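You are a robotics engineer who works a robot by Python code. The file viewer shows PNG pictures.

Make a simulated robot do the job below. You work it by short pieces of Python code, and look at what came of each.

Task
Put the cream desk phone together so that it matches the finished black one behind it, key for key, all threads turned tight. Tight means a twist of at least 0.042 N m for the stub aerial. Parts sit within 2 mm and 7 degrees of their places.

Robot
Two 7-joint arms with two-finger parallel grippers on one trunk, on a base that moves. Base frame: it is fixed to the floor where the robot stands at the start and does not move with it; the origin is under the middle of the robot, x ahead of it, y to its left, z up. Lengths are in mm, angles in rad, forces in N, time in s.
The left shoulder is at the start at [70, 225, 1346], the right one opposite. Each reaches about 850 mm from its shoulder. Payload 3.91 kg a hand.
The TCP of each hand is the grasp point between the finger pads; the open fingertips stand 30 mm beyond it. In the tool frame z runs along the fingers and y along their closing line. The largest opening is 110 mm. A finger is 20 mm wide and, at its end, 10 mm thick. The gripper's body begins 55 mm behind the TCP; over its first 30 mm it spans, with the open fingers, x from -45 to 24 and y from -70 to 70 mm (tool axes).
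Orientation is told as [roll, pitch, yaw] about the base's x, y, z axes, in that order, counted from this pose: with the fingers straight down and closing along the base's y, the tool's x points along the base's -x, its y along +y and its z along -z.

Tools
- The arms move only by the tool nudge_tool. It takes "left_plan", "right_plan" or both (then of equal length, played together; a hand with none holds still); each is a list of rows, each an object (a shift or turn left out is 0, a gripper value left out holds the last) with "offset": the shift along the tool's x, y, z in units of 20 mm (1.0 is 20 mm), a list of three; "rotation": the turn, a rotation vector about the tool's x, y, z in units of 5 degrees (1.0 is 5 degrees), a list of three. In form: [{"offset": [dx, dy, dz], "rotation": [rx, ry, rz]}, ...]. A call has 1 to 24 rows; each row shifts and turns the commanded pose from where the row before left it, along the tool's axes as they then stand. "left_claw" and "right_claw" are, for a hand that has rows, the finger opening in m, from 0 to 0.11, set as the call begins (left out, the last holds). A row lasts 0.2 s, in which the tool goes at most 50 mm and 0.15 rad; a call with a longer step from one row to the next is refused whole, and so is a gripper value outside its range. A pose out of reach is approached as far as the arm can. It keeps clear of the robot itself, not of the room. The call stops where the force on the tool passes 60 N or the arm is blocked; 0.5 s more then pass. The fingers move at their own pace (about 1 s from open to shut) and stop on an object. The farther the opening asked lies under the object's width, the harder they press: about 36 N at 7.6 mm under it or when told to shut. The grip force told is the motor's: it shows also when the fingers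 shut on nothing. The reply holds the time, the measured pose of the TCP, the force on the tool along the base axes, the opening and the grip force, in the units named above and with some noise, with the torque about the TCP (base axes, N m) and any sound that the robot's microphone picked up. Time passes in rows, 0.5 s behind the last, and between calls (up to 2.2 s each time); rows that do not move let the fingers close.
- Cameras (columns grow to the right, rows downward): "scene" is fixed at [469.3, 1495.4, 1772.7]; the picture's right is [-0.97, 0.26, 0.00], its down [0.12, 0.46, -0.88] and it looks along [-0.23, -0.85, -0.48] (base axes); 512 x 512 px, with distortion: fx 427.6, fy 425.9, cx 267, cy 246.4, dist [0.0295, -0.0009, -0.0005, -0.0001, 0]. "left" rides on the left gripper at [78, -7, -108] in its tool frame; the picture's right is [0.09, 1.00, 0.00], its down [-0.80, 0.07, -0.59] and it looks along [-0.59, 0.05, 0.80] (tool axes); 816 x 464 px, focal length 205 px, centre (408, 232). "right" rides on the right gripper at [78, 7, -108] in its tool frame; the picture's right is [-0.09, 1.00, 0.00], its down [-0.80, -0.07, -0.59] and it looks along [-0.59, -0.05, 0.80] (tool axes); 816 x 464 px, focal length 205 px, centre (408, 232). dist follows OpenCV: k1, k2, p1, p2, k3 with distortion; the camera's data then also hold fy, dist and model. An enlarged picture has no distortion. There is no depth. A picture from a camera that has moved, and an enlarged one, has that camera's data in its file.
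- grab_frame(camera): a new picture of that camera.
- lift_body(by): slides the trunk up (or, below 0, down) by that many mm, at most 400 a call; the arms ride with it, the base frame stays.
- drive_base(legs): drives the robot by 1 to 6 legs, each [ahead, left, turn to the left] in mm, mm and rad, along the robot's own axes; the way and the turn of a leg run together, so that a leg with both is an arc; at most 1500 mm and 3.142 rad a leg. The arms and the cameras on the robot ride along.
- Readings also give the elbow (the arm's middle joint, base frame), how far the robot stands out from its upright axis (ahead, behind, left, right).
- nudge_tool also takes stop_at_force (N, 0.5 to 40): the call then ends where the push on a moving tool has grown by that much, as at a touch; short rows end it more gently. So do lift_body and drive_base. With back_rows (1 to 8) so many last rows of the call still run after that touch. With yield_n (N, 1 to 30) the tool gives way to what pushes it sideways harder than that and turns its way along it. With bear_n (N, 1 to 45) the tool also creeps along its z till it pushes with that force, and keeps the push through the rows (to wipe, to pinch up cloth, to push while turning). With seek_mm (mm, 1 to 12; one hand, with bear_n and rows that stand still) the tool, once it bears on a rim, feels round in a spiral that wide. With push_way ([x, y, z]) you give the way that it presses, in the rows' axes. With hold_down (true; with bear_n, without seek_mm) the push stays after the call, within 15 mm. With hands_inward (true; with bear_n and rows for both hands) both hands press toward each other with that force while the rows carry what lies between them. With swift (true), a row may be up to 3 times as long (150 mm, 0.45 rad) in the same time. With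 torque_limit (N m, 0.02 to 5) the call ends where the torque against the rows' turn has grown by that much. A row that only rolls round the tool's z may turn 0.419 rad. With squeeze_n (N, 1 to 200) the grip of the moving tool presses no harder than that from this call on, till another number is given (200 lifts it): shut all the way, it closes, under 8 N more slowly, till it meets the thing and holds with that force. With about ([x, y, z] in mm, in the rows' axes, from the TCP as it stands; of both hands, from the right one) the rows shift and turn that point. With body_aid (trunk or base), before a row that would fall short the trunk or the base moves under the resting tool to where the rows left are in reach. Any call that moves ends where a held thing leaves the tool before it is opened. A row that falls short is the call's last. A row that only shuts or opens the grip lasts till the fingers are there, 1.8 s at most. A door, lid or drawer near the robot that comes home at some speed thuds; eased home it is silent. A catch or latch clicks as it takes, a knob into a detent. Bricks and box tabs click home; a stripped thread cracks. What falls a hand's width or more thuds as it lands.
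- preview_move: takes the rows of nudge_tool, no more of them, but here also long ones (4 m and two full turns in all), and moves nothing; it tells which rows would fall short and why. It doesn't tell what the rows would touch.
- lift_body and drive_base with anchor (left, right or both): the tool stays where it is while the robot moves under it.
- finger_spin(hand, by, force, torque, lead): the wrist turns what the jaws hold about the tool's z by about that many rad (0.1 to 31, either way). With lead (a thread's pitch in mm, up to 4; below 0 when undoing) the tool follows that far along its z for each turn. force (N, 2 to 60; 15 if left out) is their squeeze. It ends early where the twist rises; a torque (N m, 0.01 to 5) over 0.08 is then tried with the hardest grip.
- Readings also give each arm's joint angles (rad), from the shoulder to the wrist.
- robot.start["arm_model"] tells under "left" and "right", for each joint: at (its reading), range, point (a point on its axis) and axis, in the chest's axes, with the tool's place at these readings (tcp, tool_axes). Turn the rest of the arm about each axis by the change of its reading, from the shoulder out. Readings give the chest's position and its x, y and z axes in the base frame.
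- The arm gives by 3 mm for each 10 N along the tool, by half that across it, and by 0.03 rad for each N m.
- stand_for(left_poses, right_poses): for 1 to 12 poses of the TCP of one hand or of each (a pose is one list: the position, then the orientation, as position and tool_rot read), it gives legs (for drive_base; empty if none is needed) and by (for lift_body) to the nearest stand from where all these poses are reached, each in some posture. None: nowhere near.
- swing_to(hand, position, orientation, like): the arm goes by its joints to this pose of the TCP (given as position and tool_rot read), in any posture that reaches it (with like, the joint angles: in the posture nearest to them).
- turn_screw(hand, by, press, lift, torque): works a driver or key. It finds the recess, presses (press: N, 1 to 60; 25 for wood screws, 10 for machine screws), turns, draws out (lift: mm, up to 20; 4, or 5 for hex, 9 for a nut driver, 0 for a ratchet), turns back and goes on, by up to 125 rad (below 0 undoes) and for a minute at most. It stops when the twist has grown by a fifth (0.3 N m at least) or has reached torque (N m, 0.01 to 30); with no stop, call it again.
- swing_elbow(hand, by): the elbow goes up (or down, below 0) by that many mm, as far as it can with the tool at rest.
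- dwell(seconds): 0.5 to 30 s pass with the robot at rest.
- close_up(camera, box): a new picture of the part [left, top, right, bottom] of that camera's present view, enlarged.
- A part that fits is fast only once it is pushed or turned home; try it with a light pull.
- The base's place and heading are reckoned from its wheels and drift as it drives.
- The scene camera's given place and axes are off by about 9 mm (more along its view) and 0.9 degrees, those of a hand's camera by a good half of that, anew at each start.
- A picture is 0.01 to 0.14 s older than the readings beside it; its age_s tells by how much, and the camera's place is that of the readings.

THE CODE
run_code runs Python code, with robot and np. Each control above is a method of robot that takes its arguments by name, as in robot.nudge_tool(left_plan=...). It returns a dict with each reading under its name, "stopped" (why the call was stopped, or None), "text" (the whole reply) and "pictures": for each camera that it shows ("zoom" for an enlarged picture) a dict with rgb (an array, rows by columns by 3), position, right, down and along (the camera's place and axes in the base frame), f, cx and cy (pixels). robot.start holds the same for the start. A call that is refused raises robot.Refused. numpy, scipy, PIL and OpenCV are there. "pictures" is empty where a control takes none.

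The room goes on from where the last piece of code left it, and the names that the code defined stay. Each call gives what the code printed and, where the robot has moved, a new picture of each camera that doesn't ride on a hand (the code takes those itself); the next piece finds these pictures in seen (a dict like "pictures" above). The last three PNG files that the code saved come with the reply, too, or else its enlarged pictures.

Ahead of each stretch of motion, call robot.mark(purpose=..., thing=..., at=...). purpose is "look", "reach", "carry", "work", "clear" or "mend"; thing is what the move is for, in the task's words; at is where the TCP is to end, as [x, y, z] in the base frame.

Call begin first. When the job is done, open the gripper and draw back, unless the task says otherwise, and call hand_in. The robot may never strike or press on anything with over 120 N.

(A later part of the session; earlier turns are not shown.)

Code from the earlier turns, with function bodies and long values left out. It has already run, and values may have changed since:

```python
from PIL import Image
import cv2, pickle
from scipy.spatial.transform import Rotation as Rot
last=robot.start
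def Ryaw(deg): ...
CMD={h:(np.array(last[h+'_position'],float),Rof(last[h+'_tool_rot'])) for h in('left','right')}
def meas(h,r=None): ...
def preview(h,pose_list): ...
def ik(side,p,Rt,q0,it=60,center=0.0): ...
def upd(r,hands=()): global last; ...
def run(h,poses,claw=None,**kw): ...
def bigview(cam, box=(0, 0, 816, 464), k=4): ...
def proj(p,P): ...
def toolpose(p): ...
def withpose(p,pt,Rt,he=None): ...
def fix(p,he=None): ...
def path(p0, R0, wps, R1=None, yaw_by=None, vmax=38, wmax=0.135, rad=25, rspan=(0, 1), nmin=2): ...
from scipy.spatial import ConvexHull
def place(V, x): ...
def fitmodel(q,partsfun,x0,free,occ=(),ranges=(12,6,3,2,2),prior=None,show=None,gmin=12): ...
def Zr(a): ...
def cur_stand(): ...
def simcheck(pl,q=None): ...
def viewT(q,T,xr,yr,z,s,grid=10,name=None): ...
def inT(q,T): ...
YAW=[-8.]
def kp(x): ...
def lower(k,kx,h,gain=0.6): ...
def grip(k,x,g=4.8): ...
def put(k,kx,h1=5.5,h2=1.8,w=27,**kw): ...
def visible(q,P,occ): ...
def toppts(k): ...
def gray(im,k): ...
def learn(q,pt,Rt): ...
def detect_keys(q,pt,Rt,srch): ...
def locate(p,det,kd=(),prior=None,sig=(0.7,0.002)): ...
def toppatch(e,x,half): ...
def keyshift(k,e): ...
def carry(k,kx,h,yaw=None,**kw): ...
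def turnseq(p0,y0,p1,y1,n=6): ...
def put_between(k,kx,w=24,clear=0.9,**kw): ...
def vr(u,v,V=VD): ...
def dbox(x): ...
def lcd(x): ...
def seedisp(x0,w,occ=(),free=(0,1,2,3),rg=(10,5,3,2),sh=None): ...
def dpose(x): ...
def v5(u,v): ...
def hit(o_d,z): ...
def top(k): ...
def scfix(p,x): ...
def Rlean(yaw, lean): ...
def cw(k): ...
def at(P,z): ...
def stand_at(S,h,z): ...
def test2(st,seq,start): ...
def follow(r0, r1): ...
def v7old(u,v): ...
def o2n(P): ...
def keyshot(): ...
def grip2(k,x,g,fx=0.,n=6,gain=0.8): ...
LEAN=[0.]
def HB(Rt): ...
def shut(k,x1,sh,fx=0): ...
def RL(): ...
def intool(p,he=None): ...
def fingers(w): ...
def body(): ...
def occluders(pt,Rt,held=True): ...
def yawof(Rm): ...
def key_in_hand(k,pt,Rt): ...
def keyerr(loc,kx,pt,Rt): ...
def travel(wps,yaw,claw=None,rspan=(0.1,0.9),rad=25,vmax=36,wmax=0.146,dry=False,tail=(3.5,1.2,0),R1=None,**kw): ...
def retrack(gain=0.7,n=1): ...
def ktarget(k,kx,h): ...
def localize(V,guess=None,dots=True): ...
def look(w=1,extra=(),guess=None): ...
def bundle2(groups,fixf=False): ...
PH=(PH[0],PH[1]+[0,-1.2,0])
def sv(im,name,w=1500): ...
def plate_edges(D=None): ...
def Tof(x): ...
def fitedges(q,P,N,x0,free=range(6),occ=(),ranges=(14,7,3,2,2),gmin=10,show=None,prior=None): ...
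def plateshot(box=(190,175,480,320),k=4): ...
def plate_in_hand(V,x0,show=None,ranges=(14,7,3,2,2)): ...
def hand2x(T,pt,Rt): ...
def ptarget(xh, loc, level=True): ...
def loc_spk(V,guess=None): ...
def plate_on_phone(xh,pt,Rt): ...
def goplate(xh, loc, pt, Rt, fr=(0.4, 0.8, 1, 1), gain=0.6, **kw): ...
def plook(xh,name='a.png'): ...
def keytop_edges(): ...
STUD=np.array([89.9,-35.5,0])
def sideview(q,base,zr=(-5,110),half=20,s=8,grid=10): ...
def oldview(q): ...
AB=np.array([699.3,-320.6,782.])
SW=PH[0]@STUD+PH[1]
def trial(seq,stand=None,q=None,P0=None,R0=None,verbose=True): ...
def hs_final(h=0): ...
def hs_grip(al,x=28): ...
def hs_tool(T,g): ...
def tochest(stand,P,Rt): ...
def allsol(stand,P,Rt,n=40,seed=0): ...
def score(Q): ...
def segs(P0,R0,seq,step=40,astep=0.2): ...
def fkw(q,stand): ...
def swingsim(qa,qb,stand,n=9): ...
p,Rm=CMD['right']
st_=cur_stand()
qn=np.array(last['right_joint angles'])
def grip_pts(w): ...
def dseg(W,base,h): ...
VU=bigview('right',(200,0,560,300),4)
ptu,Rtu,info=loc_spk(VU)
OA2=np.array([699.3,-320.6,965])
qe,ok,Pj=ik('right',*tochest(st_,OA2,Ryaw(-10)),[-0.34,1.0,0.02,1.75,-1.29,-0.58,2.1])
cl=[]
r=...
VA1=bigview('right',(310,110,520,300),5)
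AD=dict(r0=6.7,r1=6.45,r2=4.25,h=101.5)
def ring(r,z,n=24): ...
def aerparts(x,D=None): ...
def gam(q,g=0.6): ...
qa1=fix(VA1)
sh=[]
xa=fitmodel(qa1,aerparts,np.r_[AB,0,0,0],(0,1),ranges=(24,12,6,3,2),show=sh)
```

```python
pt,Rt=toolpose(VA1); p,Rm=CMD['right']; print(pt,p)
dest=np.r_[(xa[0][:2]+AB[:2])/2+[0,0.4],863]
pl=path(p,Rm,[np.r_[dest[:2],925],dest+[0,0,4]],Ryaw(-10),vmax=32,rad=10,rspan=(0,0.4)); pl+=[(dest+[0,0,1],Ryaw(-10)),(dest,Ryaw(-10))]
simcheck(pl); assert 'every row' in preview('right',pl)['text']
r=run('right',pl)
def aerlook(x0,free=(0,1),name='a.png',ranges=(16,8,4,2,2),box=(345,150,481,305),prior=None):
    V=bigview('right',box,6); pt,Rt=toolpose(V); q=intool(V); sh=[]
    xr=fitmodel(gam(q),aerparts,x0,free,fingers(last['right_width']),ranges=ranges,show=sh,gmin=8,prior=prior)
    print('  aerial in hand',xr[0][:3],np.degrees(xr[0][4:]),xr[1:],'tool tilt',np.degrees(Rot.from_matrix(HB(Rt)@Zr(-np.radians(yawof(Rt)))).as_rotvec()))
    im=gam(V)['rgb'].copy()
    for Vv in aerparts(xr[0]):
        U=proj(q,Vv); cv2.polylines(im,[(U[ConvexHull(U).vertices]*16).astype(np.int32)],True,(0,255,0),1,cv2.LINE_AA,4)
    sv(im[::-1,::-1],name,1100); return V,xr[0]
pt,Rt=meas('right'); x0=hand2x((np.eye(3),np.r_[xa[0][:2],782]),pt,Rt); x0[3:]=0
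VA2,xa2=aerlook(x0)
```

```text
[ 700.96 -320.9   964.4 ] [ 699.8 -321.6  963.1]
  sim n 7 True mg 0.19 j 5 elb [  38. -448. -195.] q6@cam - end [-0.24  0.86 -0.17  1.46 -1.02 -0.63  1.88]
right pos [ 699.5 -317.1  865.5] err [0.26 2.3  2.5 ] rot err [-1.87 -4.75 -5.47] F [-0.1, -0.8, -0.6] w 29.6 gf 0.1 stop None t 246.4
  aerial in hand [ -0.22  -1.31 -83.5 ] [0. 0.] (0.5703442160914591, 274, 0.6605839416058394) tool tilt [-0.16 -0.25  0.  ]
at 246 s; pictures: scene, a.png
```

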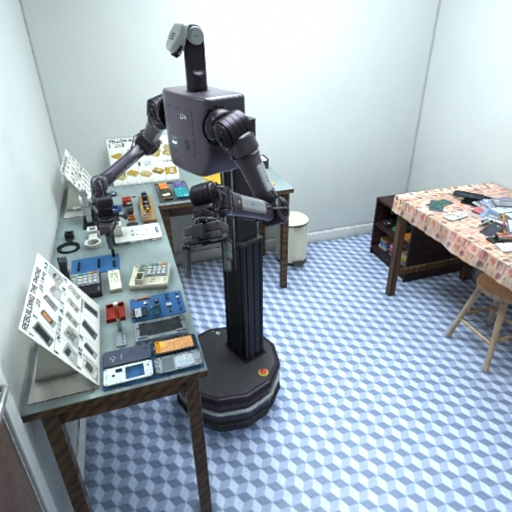

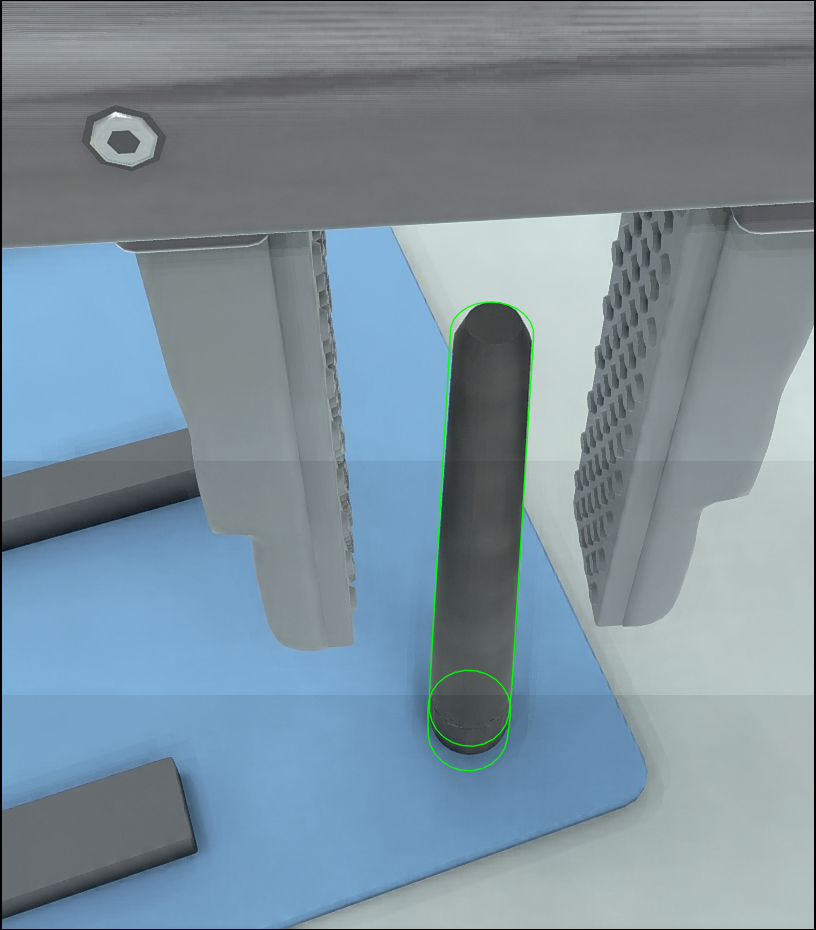

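```python
def aerparts(x,D=None):
    D=D or AD; h=x[6] if len(x)>6 else D['h']; dr=x[7] if len(x)>7 else 0
    return [place(V,x[:6]) for V in (np.vstack([ring(D['r0']+dr,0.3),ring(D['r0']+dr,10),ring(D['r1']+dr-0.05,20),ring(D['r2']+dr,h-3),ring(D['r3']+dr,h)]),)]
AD.update(r0=6.6,r1=6.45,r2=4.2,r3=3.0,h=100)
sh=[]
for V,nm in((VA1,'VA1'),(VA2,'VA2')):
    q=gam(fix(V)); ptv=toolpose(V)[0]
    for z0 in (781,782,783.5):
        xr=fitmodel(q,aerparts,np.r_[701.5,-319.3,z0,0,0,0,99,0],(0,1,6,7),ranges=(20,10,5,3,2),gmin=8,show=sh if z0==782 else None)
        print(nm,ptv,xr[0][[0,1,2,6,7]],xr[1:], 'in hand',hand2x((np.eye(3),xr[0][:3]),*toolpose(V))[:3])
Image.fromarray(np.hstack([cv2.resize(s,(700,700)) for s in sh])).save('a.png')
```

```text
VA1 [ 700.96 -320.9   964.4 ] [ 702.17 -319.91  781.     98.49    0.02] (0.14359841292805203, 132, 0.9924242424242424) in hand [   1.28    1.43 -183.4 ]
VA1 [ 700.96 -320.9   964.4 ] [ 701.9  -319.83  782.     98.17   -0.  ] (0.13747697420367566, 132, 0.9924242424242424) in hand [   1.      1.47 -182.4 ]
VA1 [ 700.96 -320.9   964.4 ] [ 701.5  -319.7   783.5    97.69   -0.03] (0.12863960474602776, 132, 0.9924242424242424) in hand [   0.58    1.52 -180.9 ]
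VA2 [ 699.38 -317.37  864.89] [ 702.09 -319.8   781.     99.49    0.07] (0.2840271511744913, 321, 0.9781931464174455) in hand [  2.71  -1.75 -83.9 ]
VA2 [ 699.38 -317.37  864.89] [ 701.68 -319.65  782.     99.      0.04] (0.2566038247691031, 321, 0.9781931464174455) in hand [  2.28  -1.68 -82.9 ]
VA2 [ 699.38 -317.37  864.89] [ 701.06 -319.43  783.5    98.26   -0.  ] (0.22071817235619817, 320, 0.978125) in hand [  1.64  -1.58 -81.4 ]
at 246 s; pictures: a.png
```

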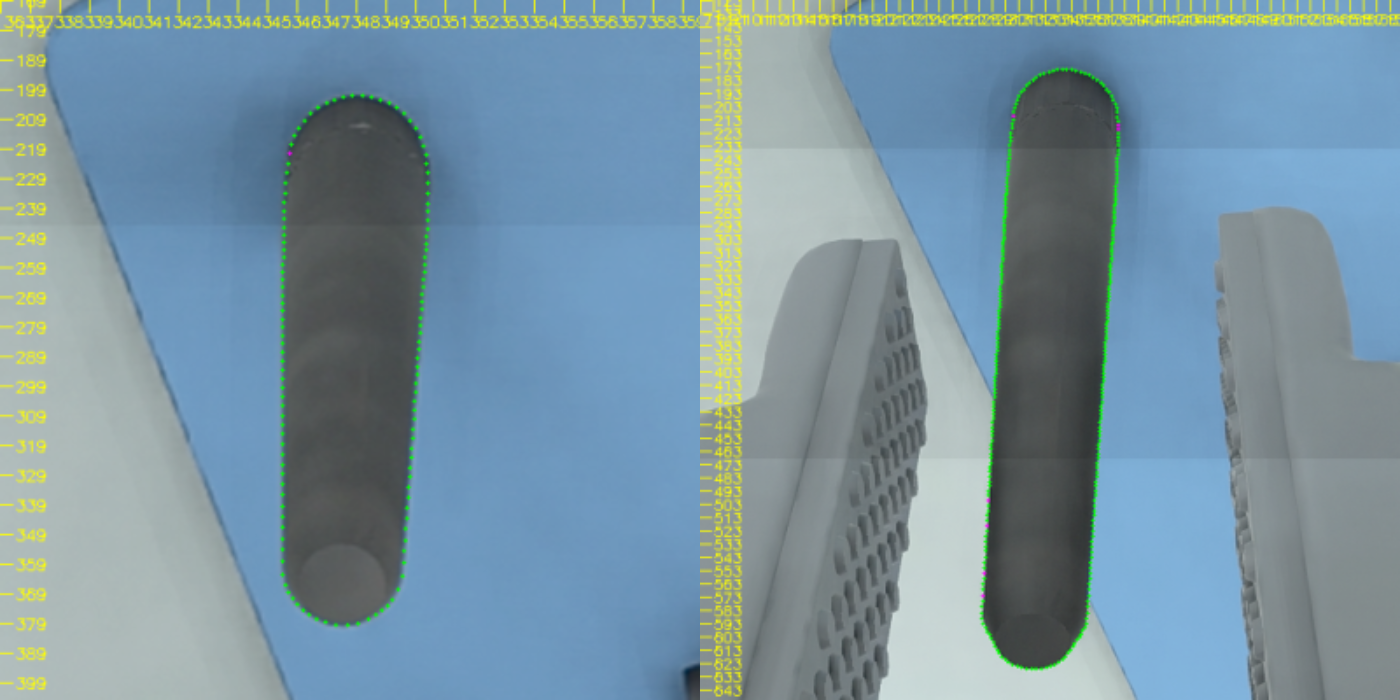

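```python
AD.update(h=98.6); AB=np.array([701.7,-319.7,782.2])
pt,Rt=toolpose(VA2); p,Rm=CMD['right']; print('CMD-seen',p-pt)
d=HB(Rt)@np.array([2.1,-1.65,0]); tgt=np.r_[(pt+d)[:2]*0.5+(p+d)[:2]*0.5,857.5]
print(tgt,pt+d,p+d)
tgt=np.r_[(pt+d)[:2]*0.7+(p+d)[:2]*0.3,857.5]
r=run('right',[(p+(tgt-p)*np.array([f,f,g_]),Ryaw(-10)) for f,g_ in((0.7,0.4),(1,0.8),(1,1),(1,1))])
def aerworld(V,z0=782.2):
    xr=fitmodel(gam(fix(V)),aerparts,np.r_[AB[:2],z0,0,0,0,AD['h'],0],(0,1,6),ranges=(20,10,5,3,2),gmin=8); pt,Rt=toolpose(V)
    g_=xr[0][:3].copy(); g_[2]=pt[2]-25
    print(' TCP',pt,'aerial',xr[0][[0,1,6]],xr[1:],'at the fingertips, in hand',HB(Rt).T@(g_-pt)); return xr[0],HB(Rt).T@(g_-pt)
VA3=bigview('right',(345,160,481,305),6); xw,dh=aerworld(VA3); sv(gam(VA3)['rgb'][::-1,::-1],'a.png')
```

```text
CMD-seen [-0.13 -2.03 -1.89]
[ 701.08 -320.38  857.5 ] [ 701.15 -319.36  864.9 ] [ 701.02 -321.39  863.01]
right pos [ 700.1 -319.1  859.9] err [-1.01  0.87  2.4 ] rot err [-1.87 -4.75 -5.47] F [-0.1, -0.6, 0.1] w 29.6 gf 0.0 stop None t 247.3
 TCP [ 701.32 -318.66  859.9 ] aerial [ 700.98 -319.9    99.05] (0.2560700989465393, 333, 0.8738738738738738) at the fingertips, in hand [ -0.24  -1.22 -25.  ]
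at 247 s; pictures: scene, a.png
```

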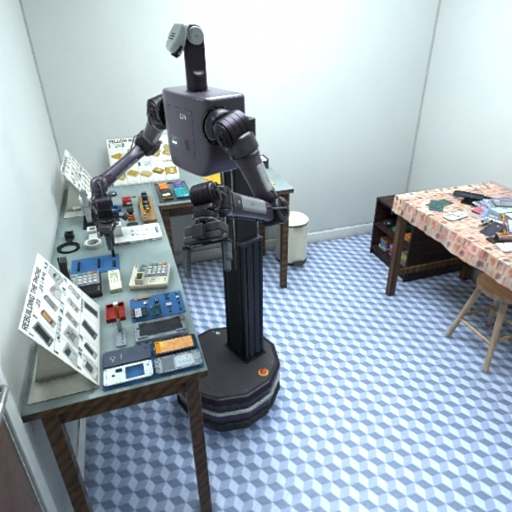

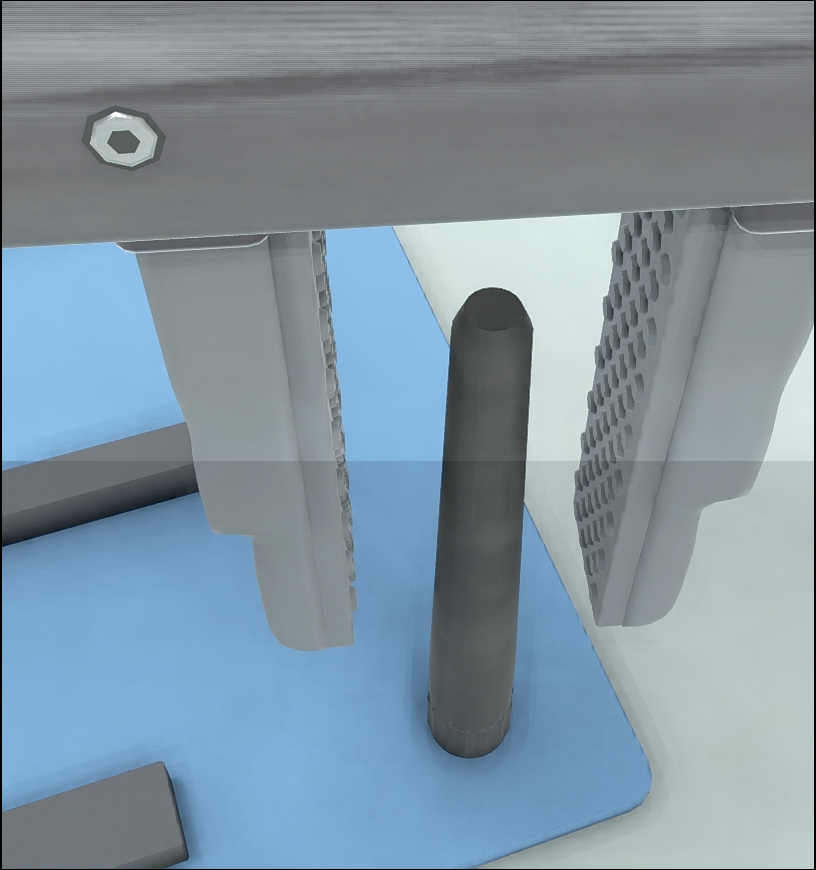

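```python
p,Rm=CMD['right']; d=HB(Rm)@np.array([0,-0.9,0])
r=run('right',[(p+d,Rm),(p+d,Rm),(p+d,Rm)],0,squeeze_n=20)
print(r['right_finger_force'],r['right_width'],r.get('heard'))
def aerhand(x0,free=(0,1,4),name='a.png',ranges=(12,6,3,2,2),box=(345,150,481,305),V=None,occ=None):
    V=V or bigview('right',box,6); q=gam(intool(V))
    xr=fitmodel(q,aerparts,x0,free,fingers(last['right_width']) if occ is None else occ,ranges=ranges,gmin=8)
    print('  aerial in hand',xr[0][:3],np.degrees(xr[0][4:6]),xr[0][6:],xr[1:])
    im=gam(V)['rgb'].copy()
    for Vv in aerparts(xr[0]):
        U=proj(q,Vv); cv2.polylines(im,[(U[ConvexHull(U).vertices]*16).astype(np.int32)],True,(0,255,0),1,cv2.LINE_AA,4)
    sv(im[::-1,::-1],name,1100); return V,xr[0]
x0=np.r_[0,0,782.2-859.9,0,0,0,98.8,0]
VA4,xa4=aerhand(x0)
```

```text
right pos [ 701.  -318.8  859.5] err [0.05 2.06 2.  ] rot err [-1.97  0.35 -6.47] F [0.0, 0.2, 0.0] w 9.7 gf 20.7 stop None t 249.3
20.7 9.7 None
  aerial in hand [ -0.41  -0.33 -77.7 ] [-0.16  0.  ] [98.8  0. ] (0.35613655698035535, 92, 0.75)
at 249 s; pictures: scene, a.png
```

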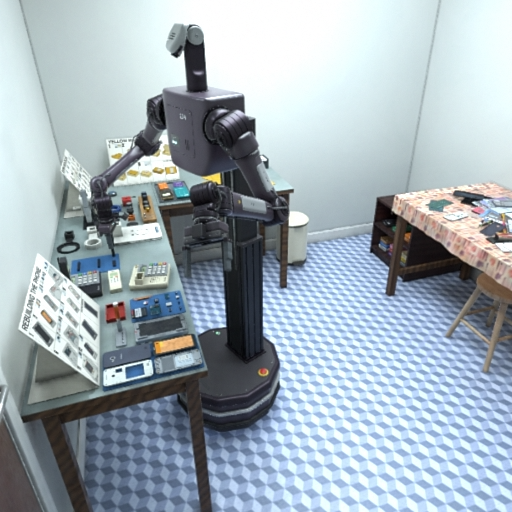

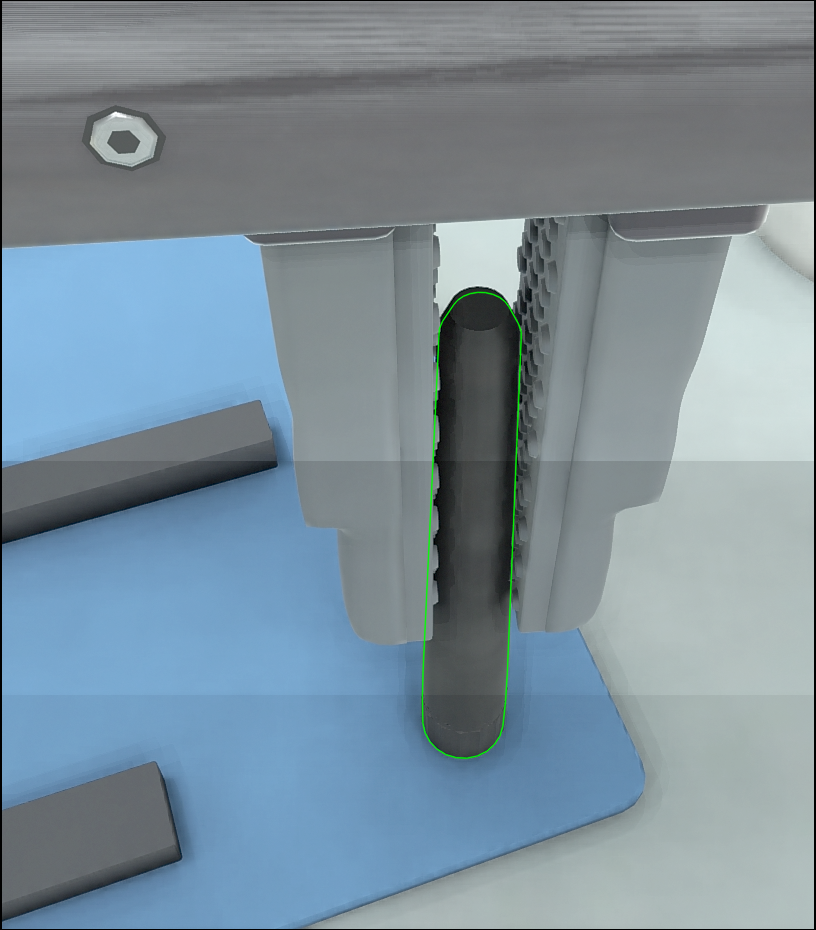

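```python
p0=CMD['right'][0]; LEAN[0]=0
dest=np.r_[SW[:2]+[0.3,-0.5],902.0]
robot.mark(purpose='carry',thing='stub aerial',at=np.r_[SW[:2],895].round(1).tolist())
r=travel([np.r_[p0[:2],912],np.r_[dest[:2],914],dest],70,tail=(3,0.8,0),vmax=30,rad=20,rspan=(0.12,0.88))
VS1=bigview('right',(300,140,540,330),6); sv(gam(VS1,0.8)['rgb'][::-1,::-1],'b.png',1400)
pts,Rts,info,det,kd=localize(VS1); print(pts,yawof(Rts),info,toolpose(VS1)[0])
_,xa5=aerhand(xa4,V=VS1)
print('stud in hand',HB(Rts).T@(SW+[0,0,8.8]-pts), 'tilt',np.degrees(Rot.from_matrix(HB(Rts)@Zr(-np.radians(yawof(Rts)))).as_rotvec()))
```

```text
sim n 16 True mg 0.25 j 5 elb [  82. -430. -216.] q6@cam - end [-0.    0.8  -0.65  1.83 -1.17 -0.9   1.14]
right pos [ 597.2 -148.7  902.9] err [0.76 2.35 0.9 ] rot err [-1.72 -4.69 -4.73] F [0.0, 0.8, -0.1] w 9.7 gf 20.1 stop None t 253.4
[ 597.75 -148.56  903.7 ] 69.76727746709132 {'n': (45, 14), 'rms': 0.8, 'd': [0.3, 0.7, 0.1], 'sd': [0.15, 0.11, 0.28]} [ 597.46 -149.24  903.59]
  aerial in hand [ -0.32  -0.28 -77.7 ] [-0.3  0. ] [98.8  0. ] (0.5034402153738018, 96, 0.7708333333333334)
stud in hand [ -2.44   1.22 -85.25] tilt [-0.08 -0.26  0.  ]
at 253 s; pictures: scene, b.png, a.png
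```

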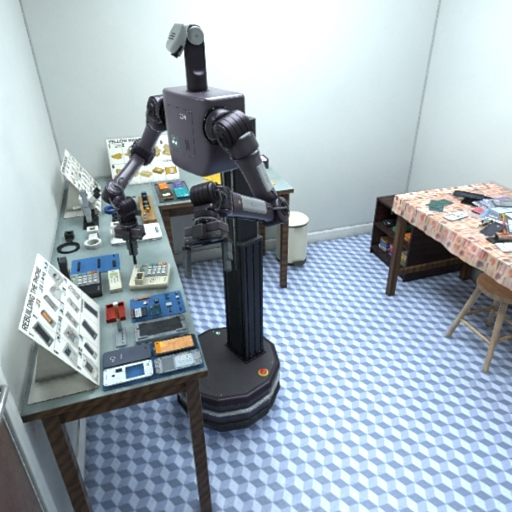

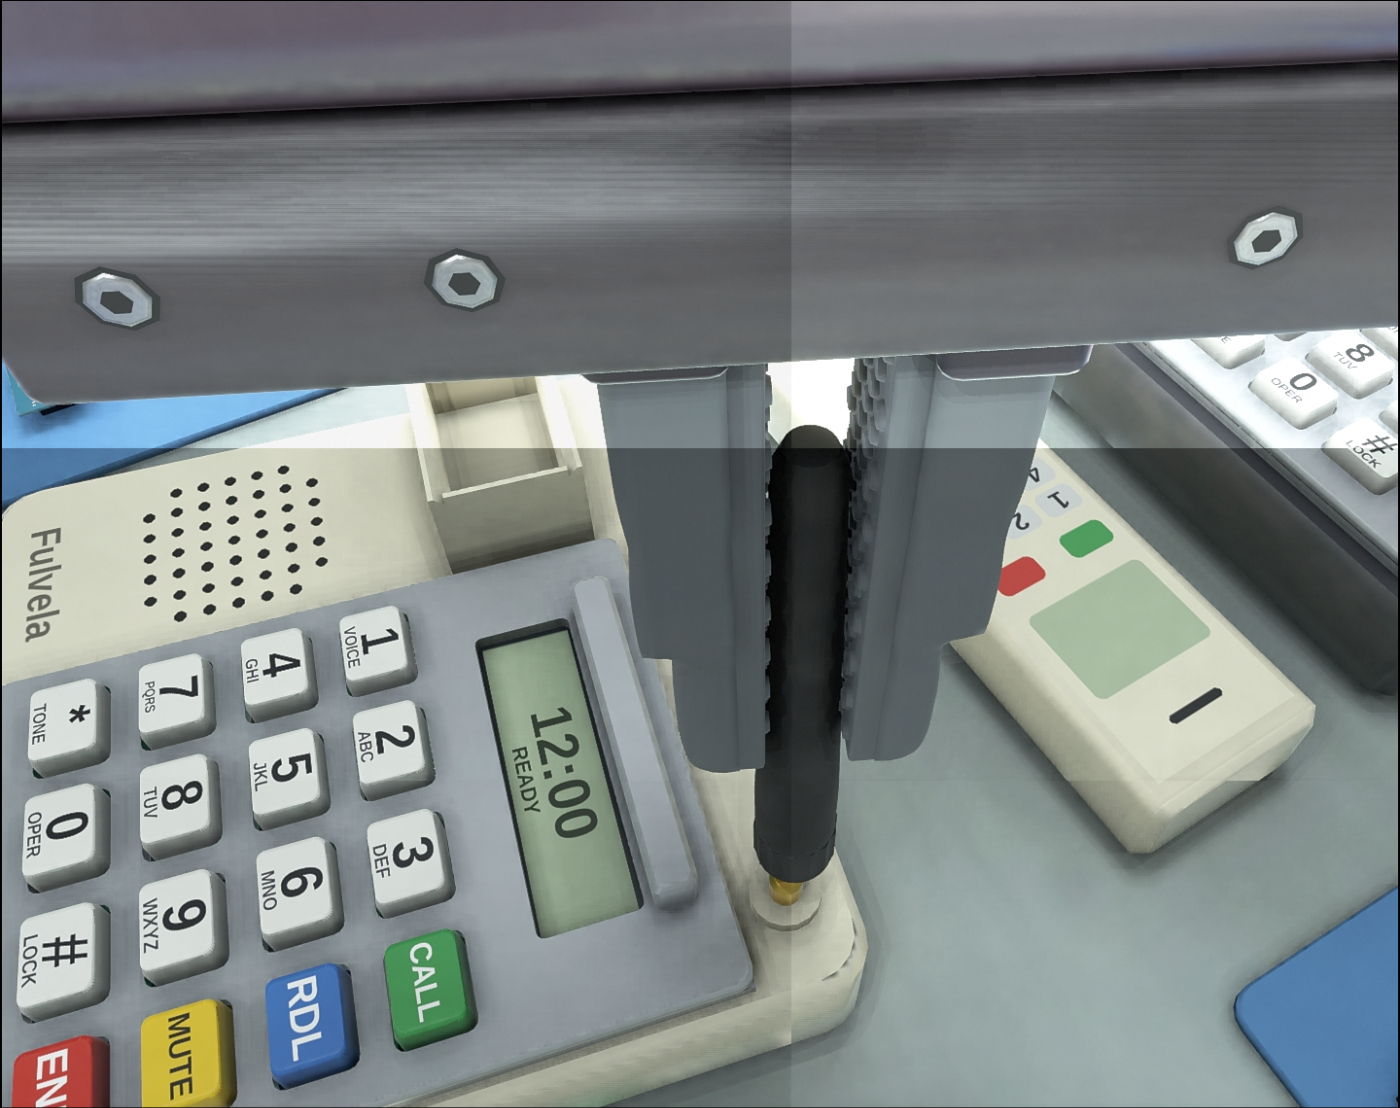

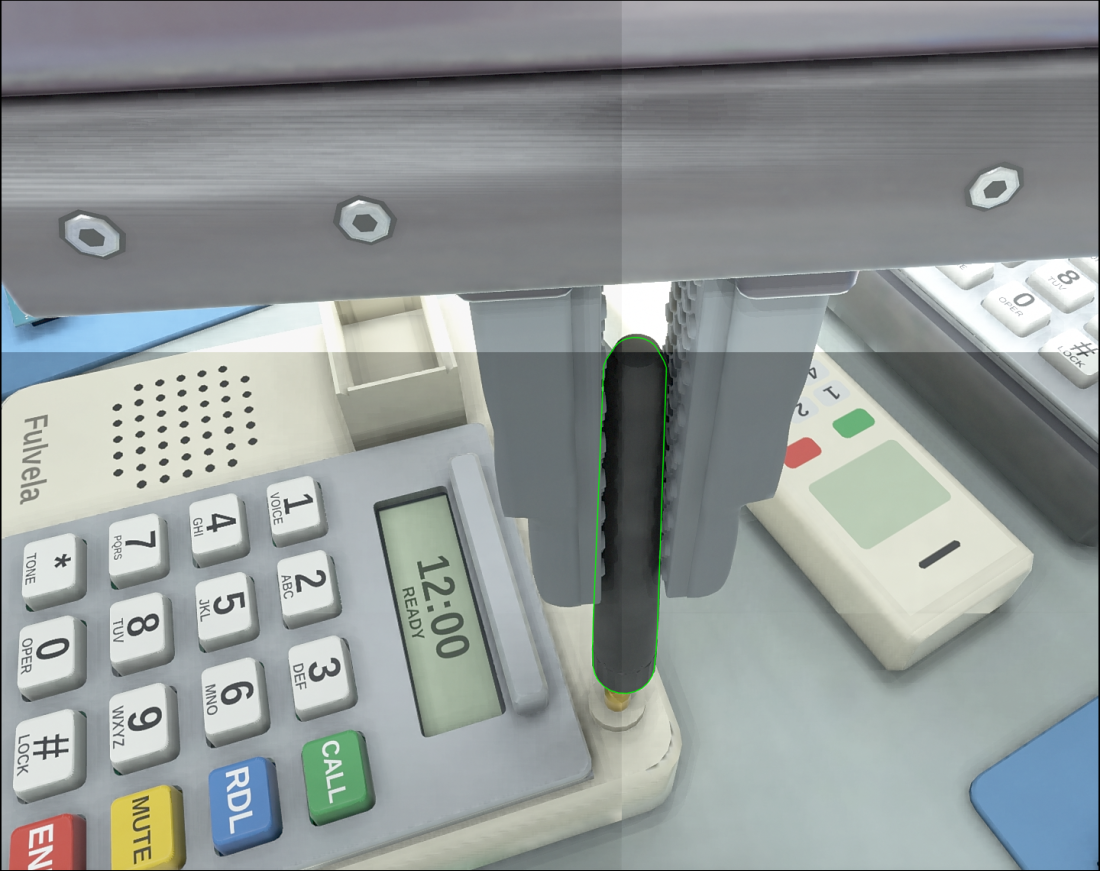

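```python
def studview(V,pts,Rts,name,xa=None):
    q=withpose(V,pts,Rts); s=24; xr=(STUD[0]-14,STUD[0]+14); yr=(STUD[1]-14,STUD[1]+14); ims=[]
    zs=[(2.8,(6.5,2.9))]
    if xa is not None: zs.append(((pts+HB(Rts)@xa[:3])[2]-PH[1][2],(6.6,)))
    for z,rs in zs:
        im=viewT(gam(q,0.7),PH,xr,yr,z,s,0)
        for r_ in rs: cv2.circle(im,(14*s,14*s),int(round(r_*s)),(0,255,0),1,cv2.LINE_AA)
        ims.append(im)
    Image.fromarray(np.hstack(ims)).save(name)
studview(VS1,pts,Rts,'a.png',xa5)
p,Rm=CMD['right']; bot=pts+HB(Rts)@xa5[:3]; d=SW+[0,0,8.8+1.6]-bot; print(d)
r=run('right',[(p+d*np.array([f,f,g_]),Rm) for f,g_ in((0.75,0.35),(1,0.75),(1,1),(1,1))],stop_at_force=3)
def studlook(xa,name='b.png'):
    V=bigview('right',(300,140,540,285),6); pts,Rts,info,det,kd=localize(V); _,xa=aerhand(xa,V=V,name='c.png',ranges=(6,3,2,2))
    bot=PH[0].T@(pts+HB(Rts)@xa[:3]-PH[1])-STUD
    print('  TCP',pts,info,'foot vs stud axis',bot,'TCP vs stud',PH[0].T@(pts-SW),'tilt',np.degrees(Rot.from_matrix(HB(Rts)@Zr(-np.radians(yawof(Rts)))).as_rotvec()))
    studview(V,pts,Rts,name,xa); return V,pts,Rts,xa,bot
VS2,pts,Rts,xa6,bot=studlook(xa5)
```

```text
[-2.11 -1.48 -5.96]
right pos [ 595.2 -151.7  896.9] err [0.87 0.83 0.86] rot err [-1.72 -4.69 -4.73] F [-1.1, -0.4, -1.4] w 9.7 gf 20.4 stop None t 254.3
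  aerial in hand [ -0.33  -0.29 -77.7 ] [-0.47  0.  ] [98.8  0. ] (0.41921804820800723, 91, 0.8131868131868132)
  TCP [ 596.11 -151.14  897.79] {'n': (45, 14), 'rms': 0.8, 'd': [-0.2, 0.5, -0.4], 'sd': [0.14, 0.1, 0.28]} foot vs stud axis [ 0.6  -1.12 10.45] TCP vs stud [ 0.04 -0.59 88.15] tilt [-0.13 -0.23 -0.  ]
at 254 s; pictures: scene, a.png, c.png, b.png
```

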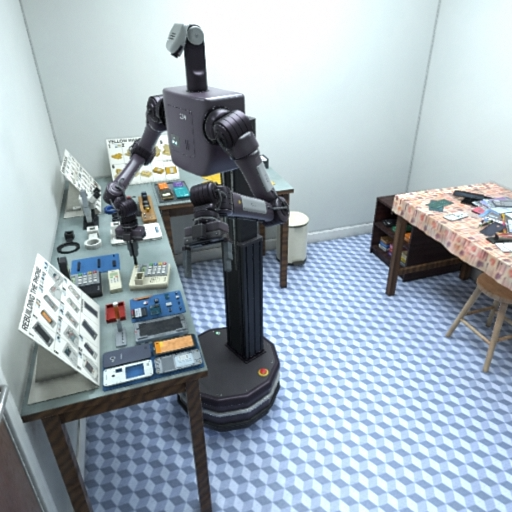

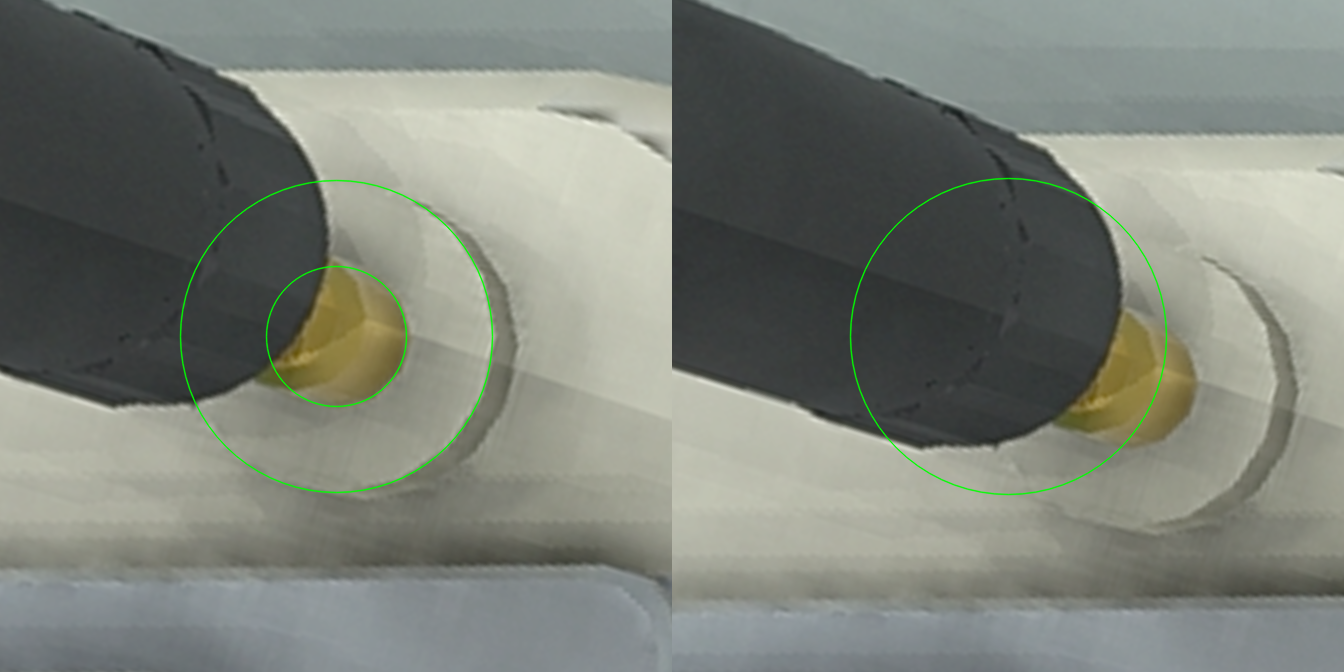

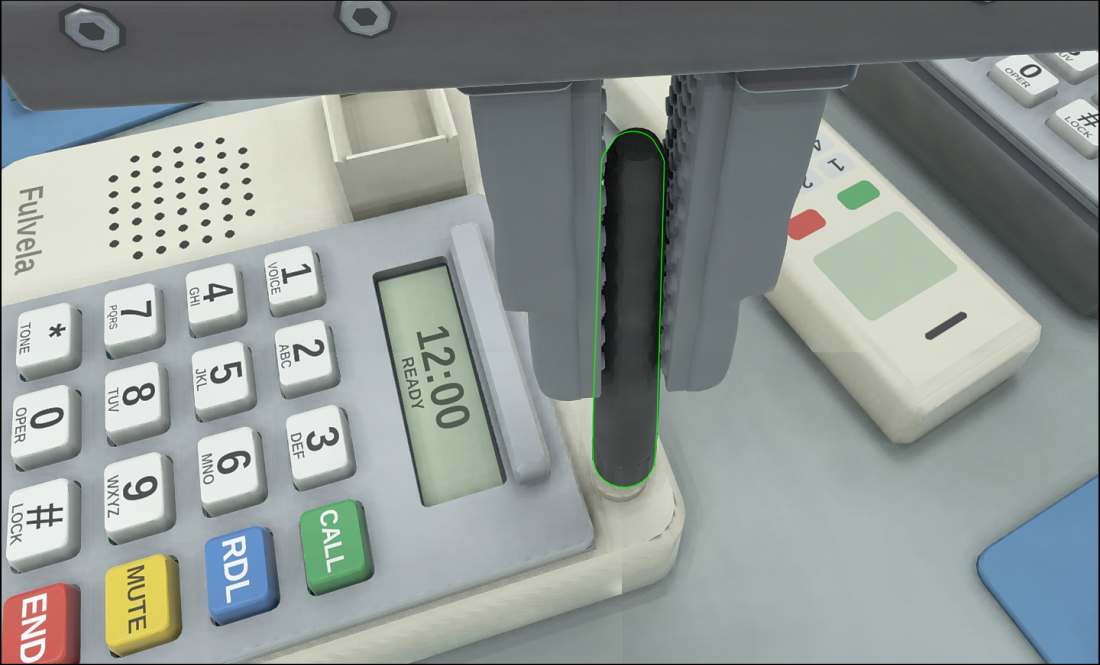

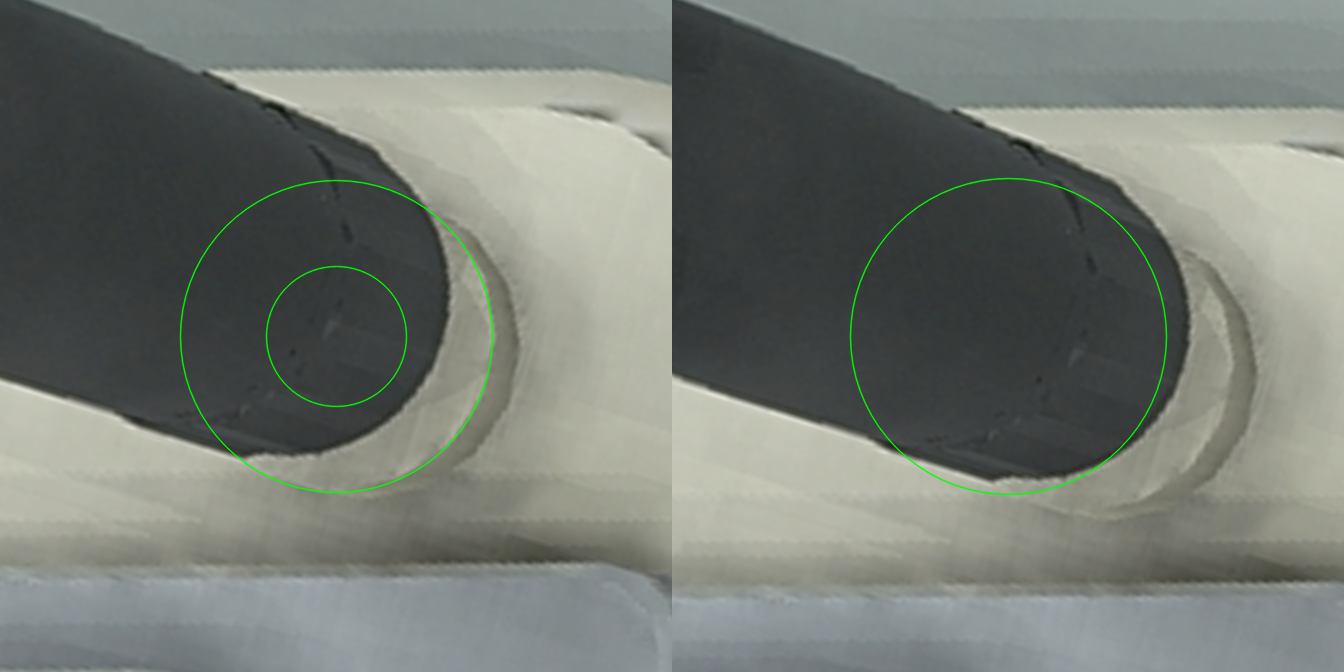

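```python
p,Rm=CMD['right']; lat=PH[0]@np.array([-0.5,0.85,0]); Rn=Rot.from_rotvec(np.radians([0.1,0.15,0])).as_matrix()@Rm
pl=[(p+lat+[0,0,-z],Rn) for z in (0.4,1.0,1.8,2.6,3.4,4.2,5,5.8,6.6,7.4,8.2)]
r=run('right',pl,stop_at_force=2.5); print(r.get('heard'),r['right_torque'])
VS3,pts,Rts,xa7,bot=studlook(xa6)
```

```text
right pos [ 595.1 -150.7  892.9] err [1.15 0.93 5.06] rot err [-3.47 -7.31 -4.73] F [1.1, 0.3, 1.2] w 9.5 gf 19.8 stop stopped in row 9 (right hand): the force on the tool changed by as much as was asked; the commanded pose now lies on the row's line, as far along as the tool got t 256.7
None [0.0, 0.05, 0.0]
  aerial in hand [ -0.29   0.07 -77.7 ] [0.02 0.  ] [98.8  0. ] (0.3638574650828677, 95, 0.7473684210526316)
  TCP [ 596.23 -149.98  893.43] {'n': (45, 12), 'rms': 0.7, 'd': [-1.4, -0.2, -0.3], 'sd': [0.14, 0.11, 0.28]} foot vs stud axis [0.23 0.16 6.09] TCP vs stud [ 0.01  0.58 83.79] tilt [-0.14 -0.25 -0.  ]
at 257 s; pictures: scene, c.png, b.png
```

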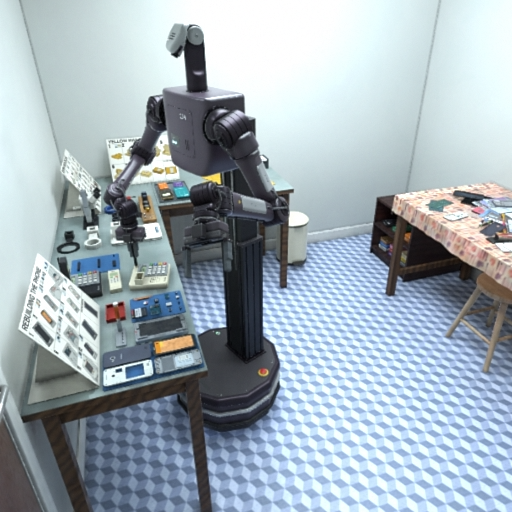

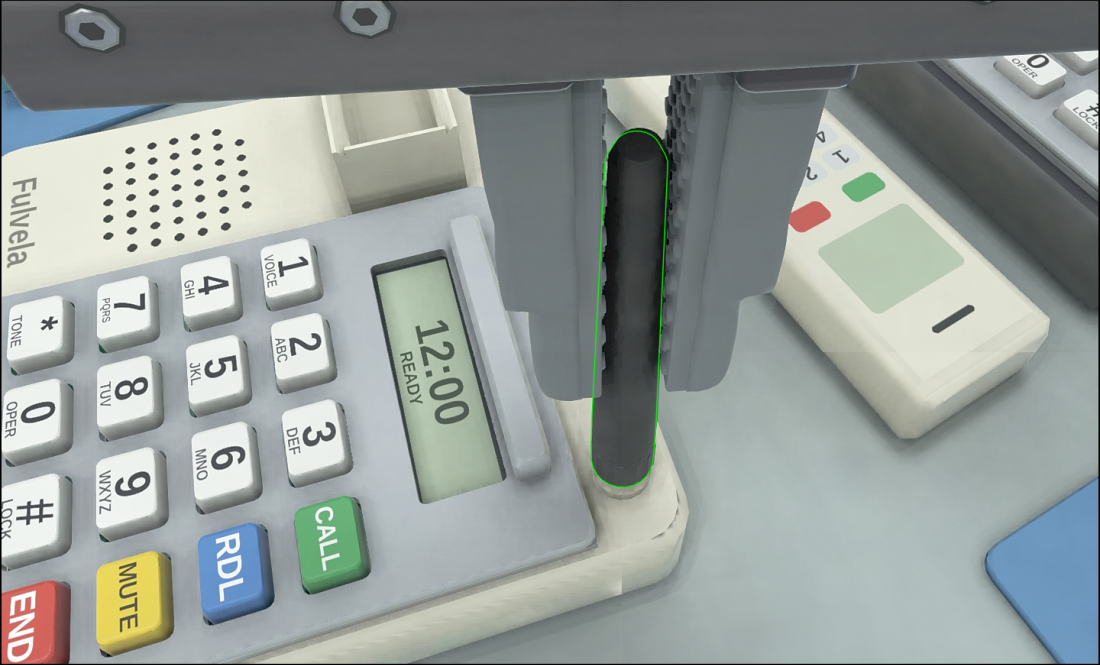

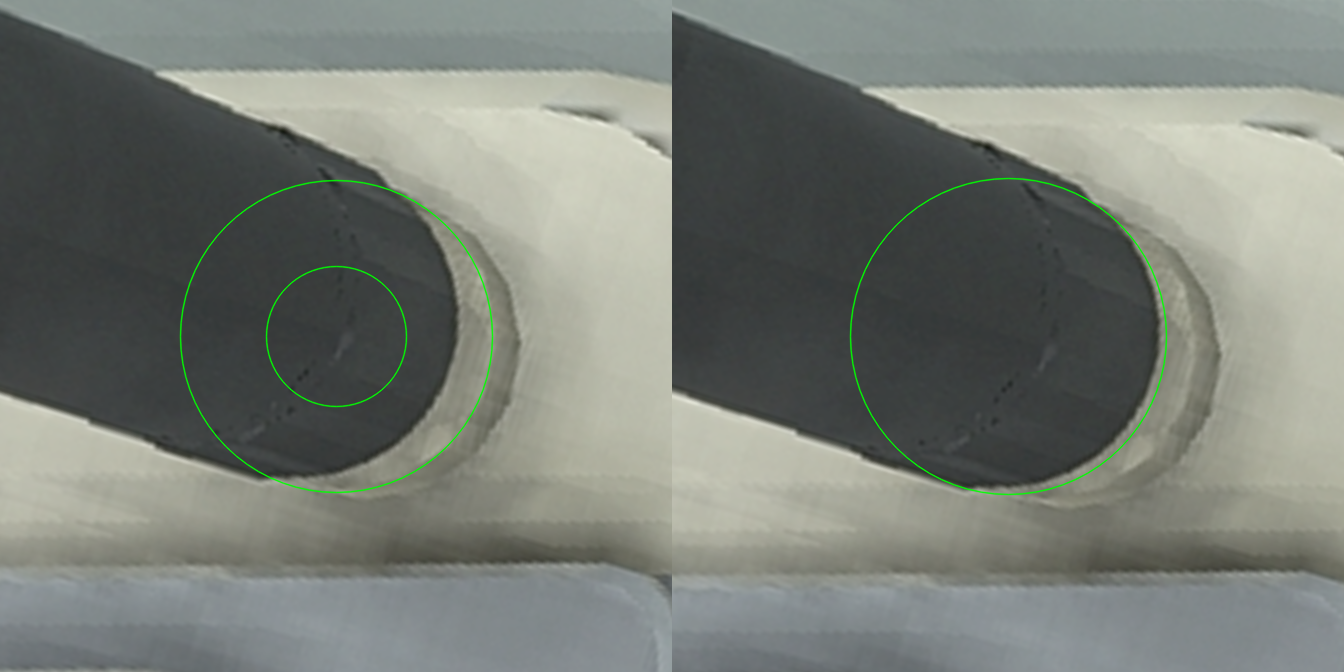

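```python
robot.mark(purpose='work',thing='stub aerial',at=np.r_[SW[:2],890].round(1).tolist())
r=upd(robot.finger_spin(hand='right',by=6.3,force=15,torque=0.06,lead=0.8),('right',))
print('\n'.join(l for l in r['text'].split('\n') if not l.startswith('left')))
def aerstate(name='a.png'):
    V=bigview('right',(250,130,570,300),6); pts,Rts,info,det,kd=localize(V); q=withpose(V,pts,Rts); qq=gam(inT(q,PH))
    occ=[(Vv@HB(Rts).T+pts-PH[1])@PH[0] for Vv in fingers(last['right_width'])]; sh=[]
    xr=fitmodel(qq,aerparts,np.r_[STUD[:2],5,0,0,0,98.8,0],(2,4,5),occ,ranges=(14,7,3,2,2),gmin=8,show=sh)
    print('  TCP vs stud',PH[0].T@(pts-SW),'yaw %.1f'%yawof(Rts),info,'\n  aerial foot z %.2f'%xr[0][2],'tilt',np.degrees(xr[0][4:6]),xr[1:])
    sv(gam(V,0.8)['rgb'][::-1,::-1],name,1400); studview(V,pts,Rts,'b.png'); return V,pts,Rts,xr[0]
VS4,pts,Rts,xs=aerstate()
```

```text
t: 273.6
right_position: [595.0, -152.5, 892.4]
right_tool_rot: [-0.001, 0.003, -1.95]
right_force: [-0.4, 0.1, -0.5]
right_mean force: [-0.16, -0.08, -0.49]
right_torque: [0.02, 0.01, 0.0]
right_width: 16.8
right_finger_force: 0.1
right_joint angles: [-0.52, -0.044, -0.054, 1.904, 0.316, -1.374, 2.121]
right_elbow: [281.2, -299.9, 1171.0]
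trunk travel left (down, up): [-935.0, 5.0]
robot x, y, heading: [240.6, -82.6, 0.454]
stands out: [434.0, 265.0, 581.0, 281.0]
chest position: [244.2, -81.0, 1439.3]
chest axes: [[0.8977, 0.4407, -0.0014], [-0.4407, 0.8977, -0.0009], [0.0009, 0.0014, 1.0]]
stops so far: 1
fingers rolled: 6.301
strokes: 3
  TCP vs stud [ 0.36 -0.02 82.91] yaw -111.1 {'n': (0, 14), 'rms': 1.2, 'd': [0.2, 1.8, -0.9], 'sd': [0.26, 0.25, 0.41]} 
  aerial foot z 5.82 tilt [0.14 0.01] (0.2589760099991698, 332, 0.9668674698795181)
at 274 s; pictures: scene, a.png, b.png
```

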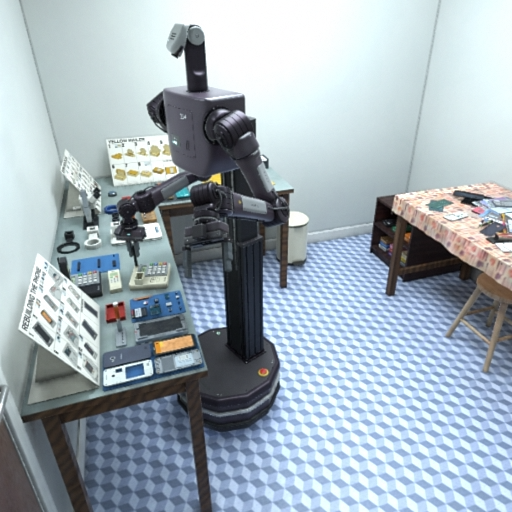

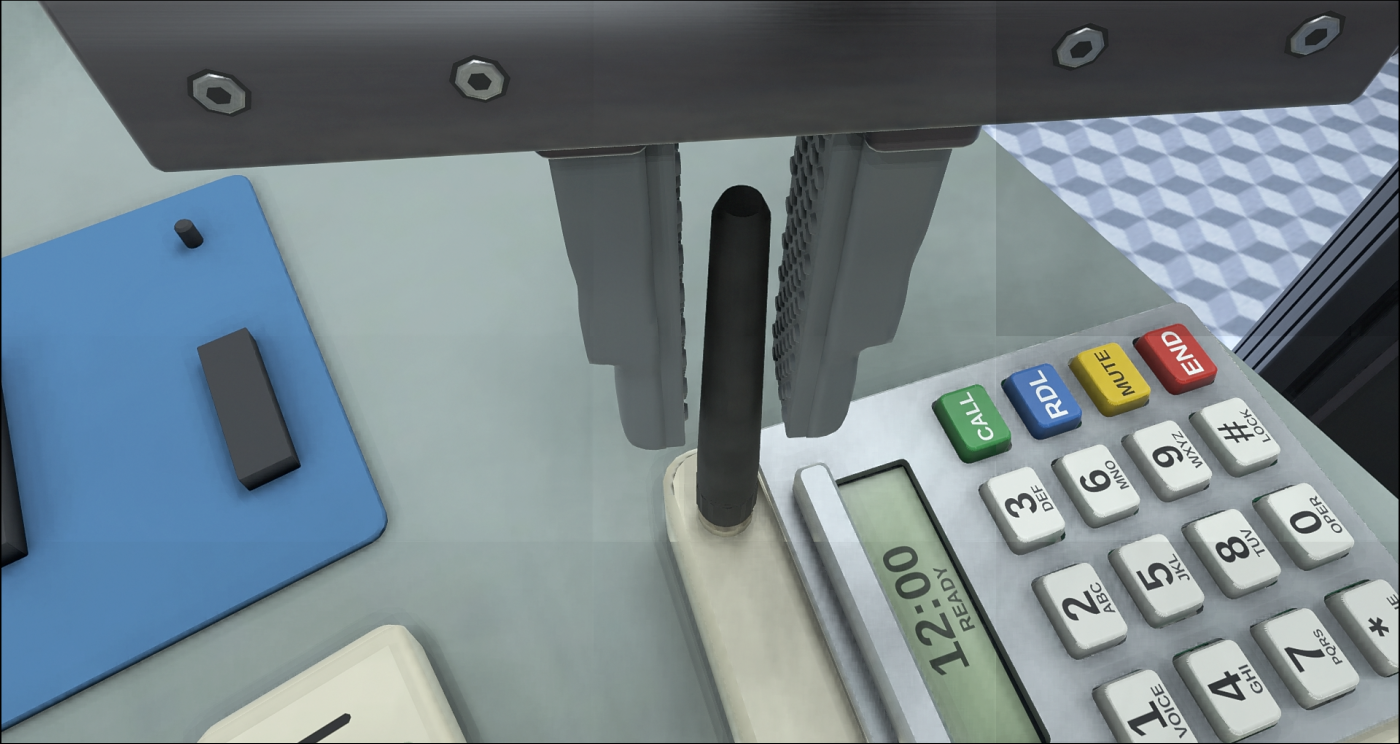

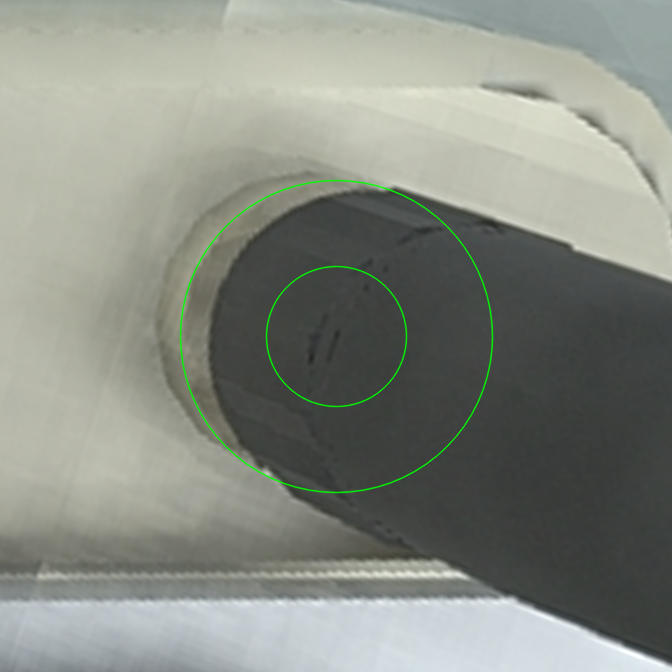

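```python
r=upd(robot.finger_spin(hand='right',by=31,force=15,torque=0.06,lead=0.8),('right',))
print('\n'.join(l for l in r['text'].split('\n') if not l.startswith('left')))
VS5,pts,Rts,xs=aerstate()
```

```text
t: 338.3
right_position: [594.9, -154.8, 888.6]
right_tool_rot: [0.003, -0.007, 0.97]
right_force: [0.0, 0.2, 0.0]
right_mean force: [0.58, 0.26, -0.76]
right_torque: [0.0, -0.02, 0.03]
right_width: 17.6
right_finger_force: 0.0
right_joint angles: [-0.187, 0.667, -0.421, 1.81, -1.119, -1.007, 1.157]
right_elbow: [458.1, -430.3, 1199.0]
trunk travel left (down, up): [-935.0, 5.0]
robot x, y, heading: [240.6, -82.6, 0.454]
stands out: [434.0, 265.0, 580.0, 483.0]
chest position: [244.2, -81.9, 1439.1]
chest axes: [[0.8977, 0.4407, -0.0018], [-0.4407, 0.8977, -0.0003], [0.0015, 0.001, 1.0]]
stops so far: 1
fingers rolled: 15.917
strokes: 6
  TCP vs stud [-0.16  0.52 79.68] yaw 56.5 {'n': (45, 12), 'rms': 1.0, 'd': [0.5, 3.7, 0.1], 'sd': [0.13, 0.12, 0.3]} 
  aerial foot z 3.19 tilt [-0.14  0.15] (0.2567761820664157, 334, 0.8083832335329342)
at 338 s; pictures: scene, a.png, b.png
```

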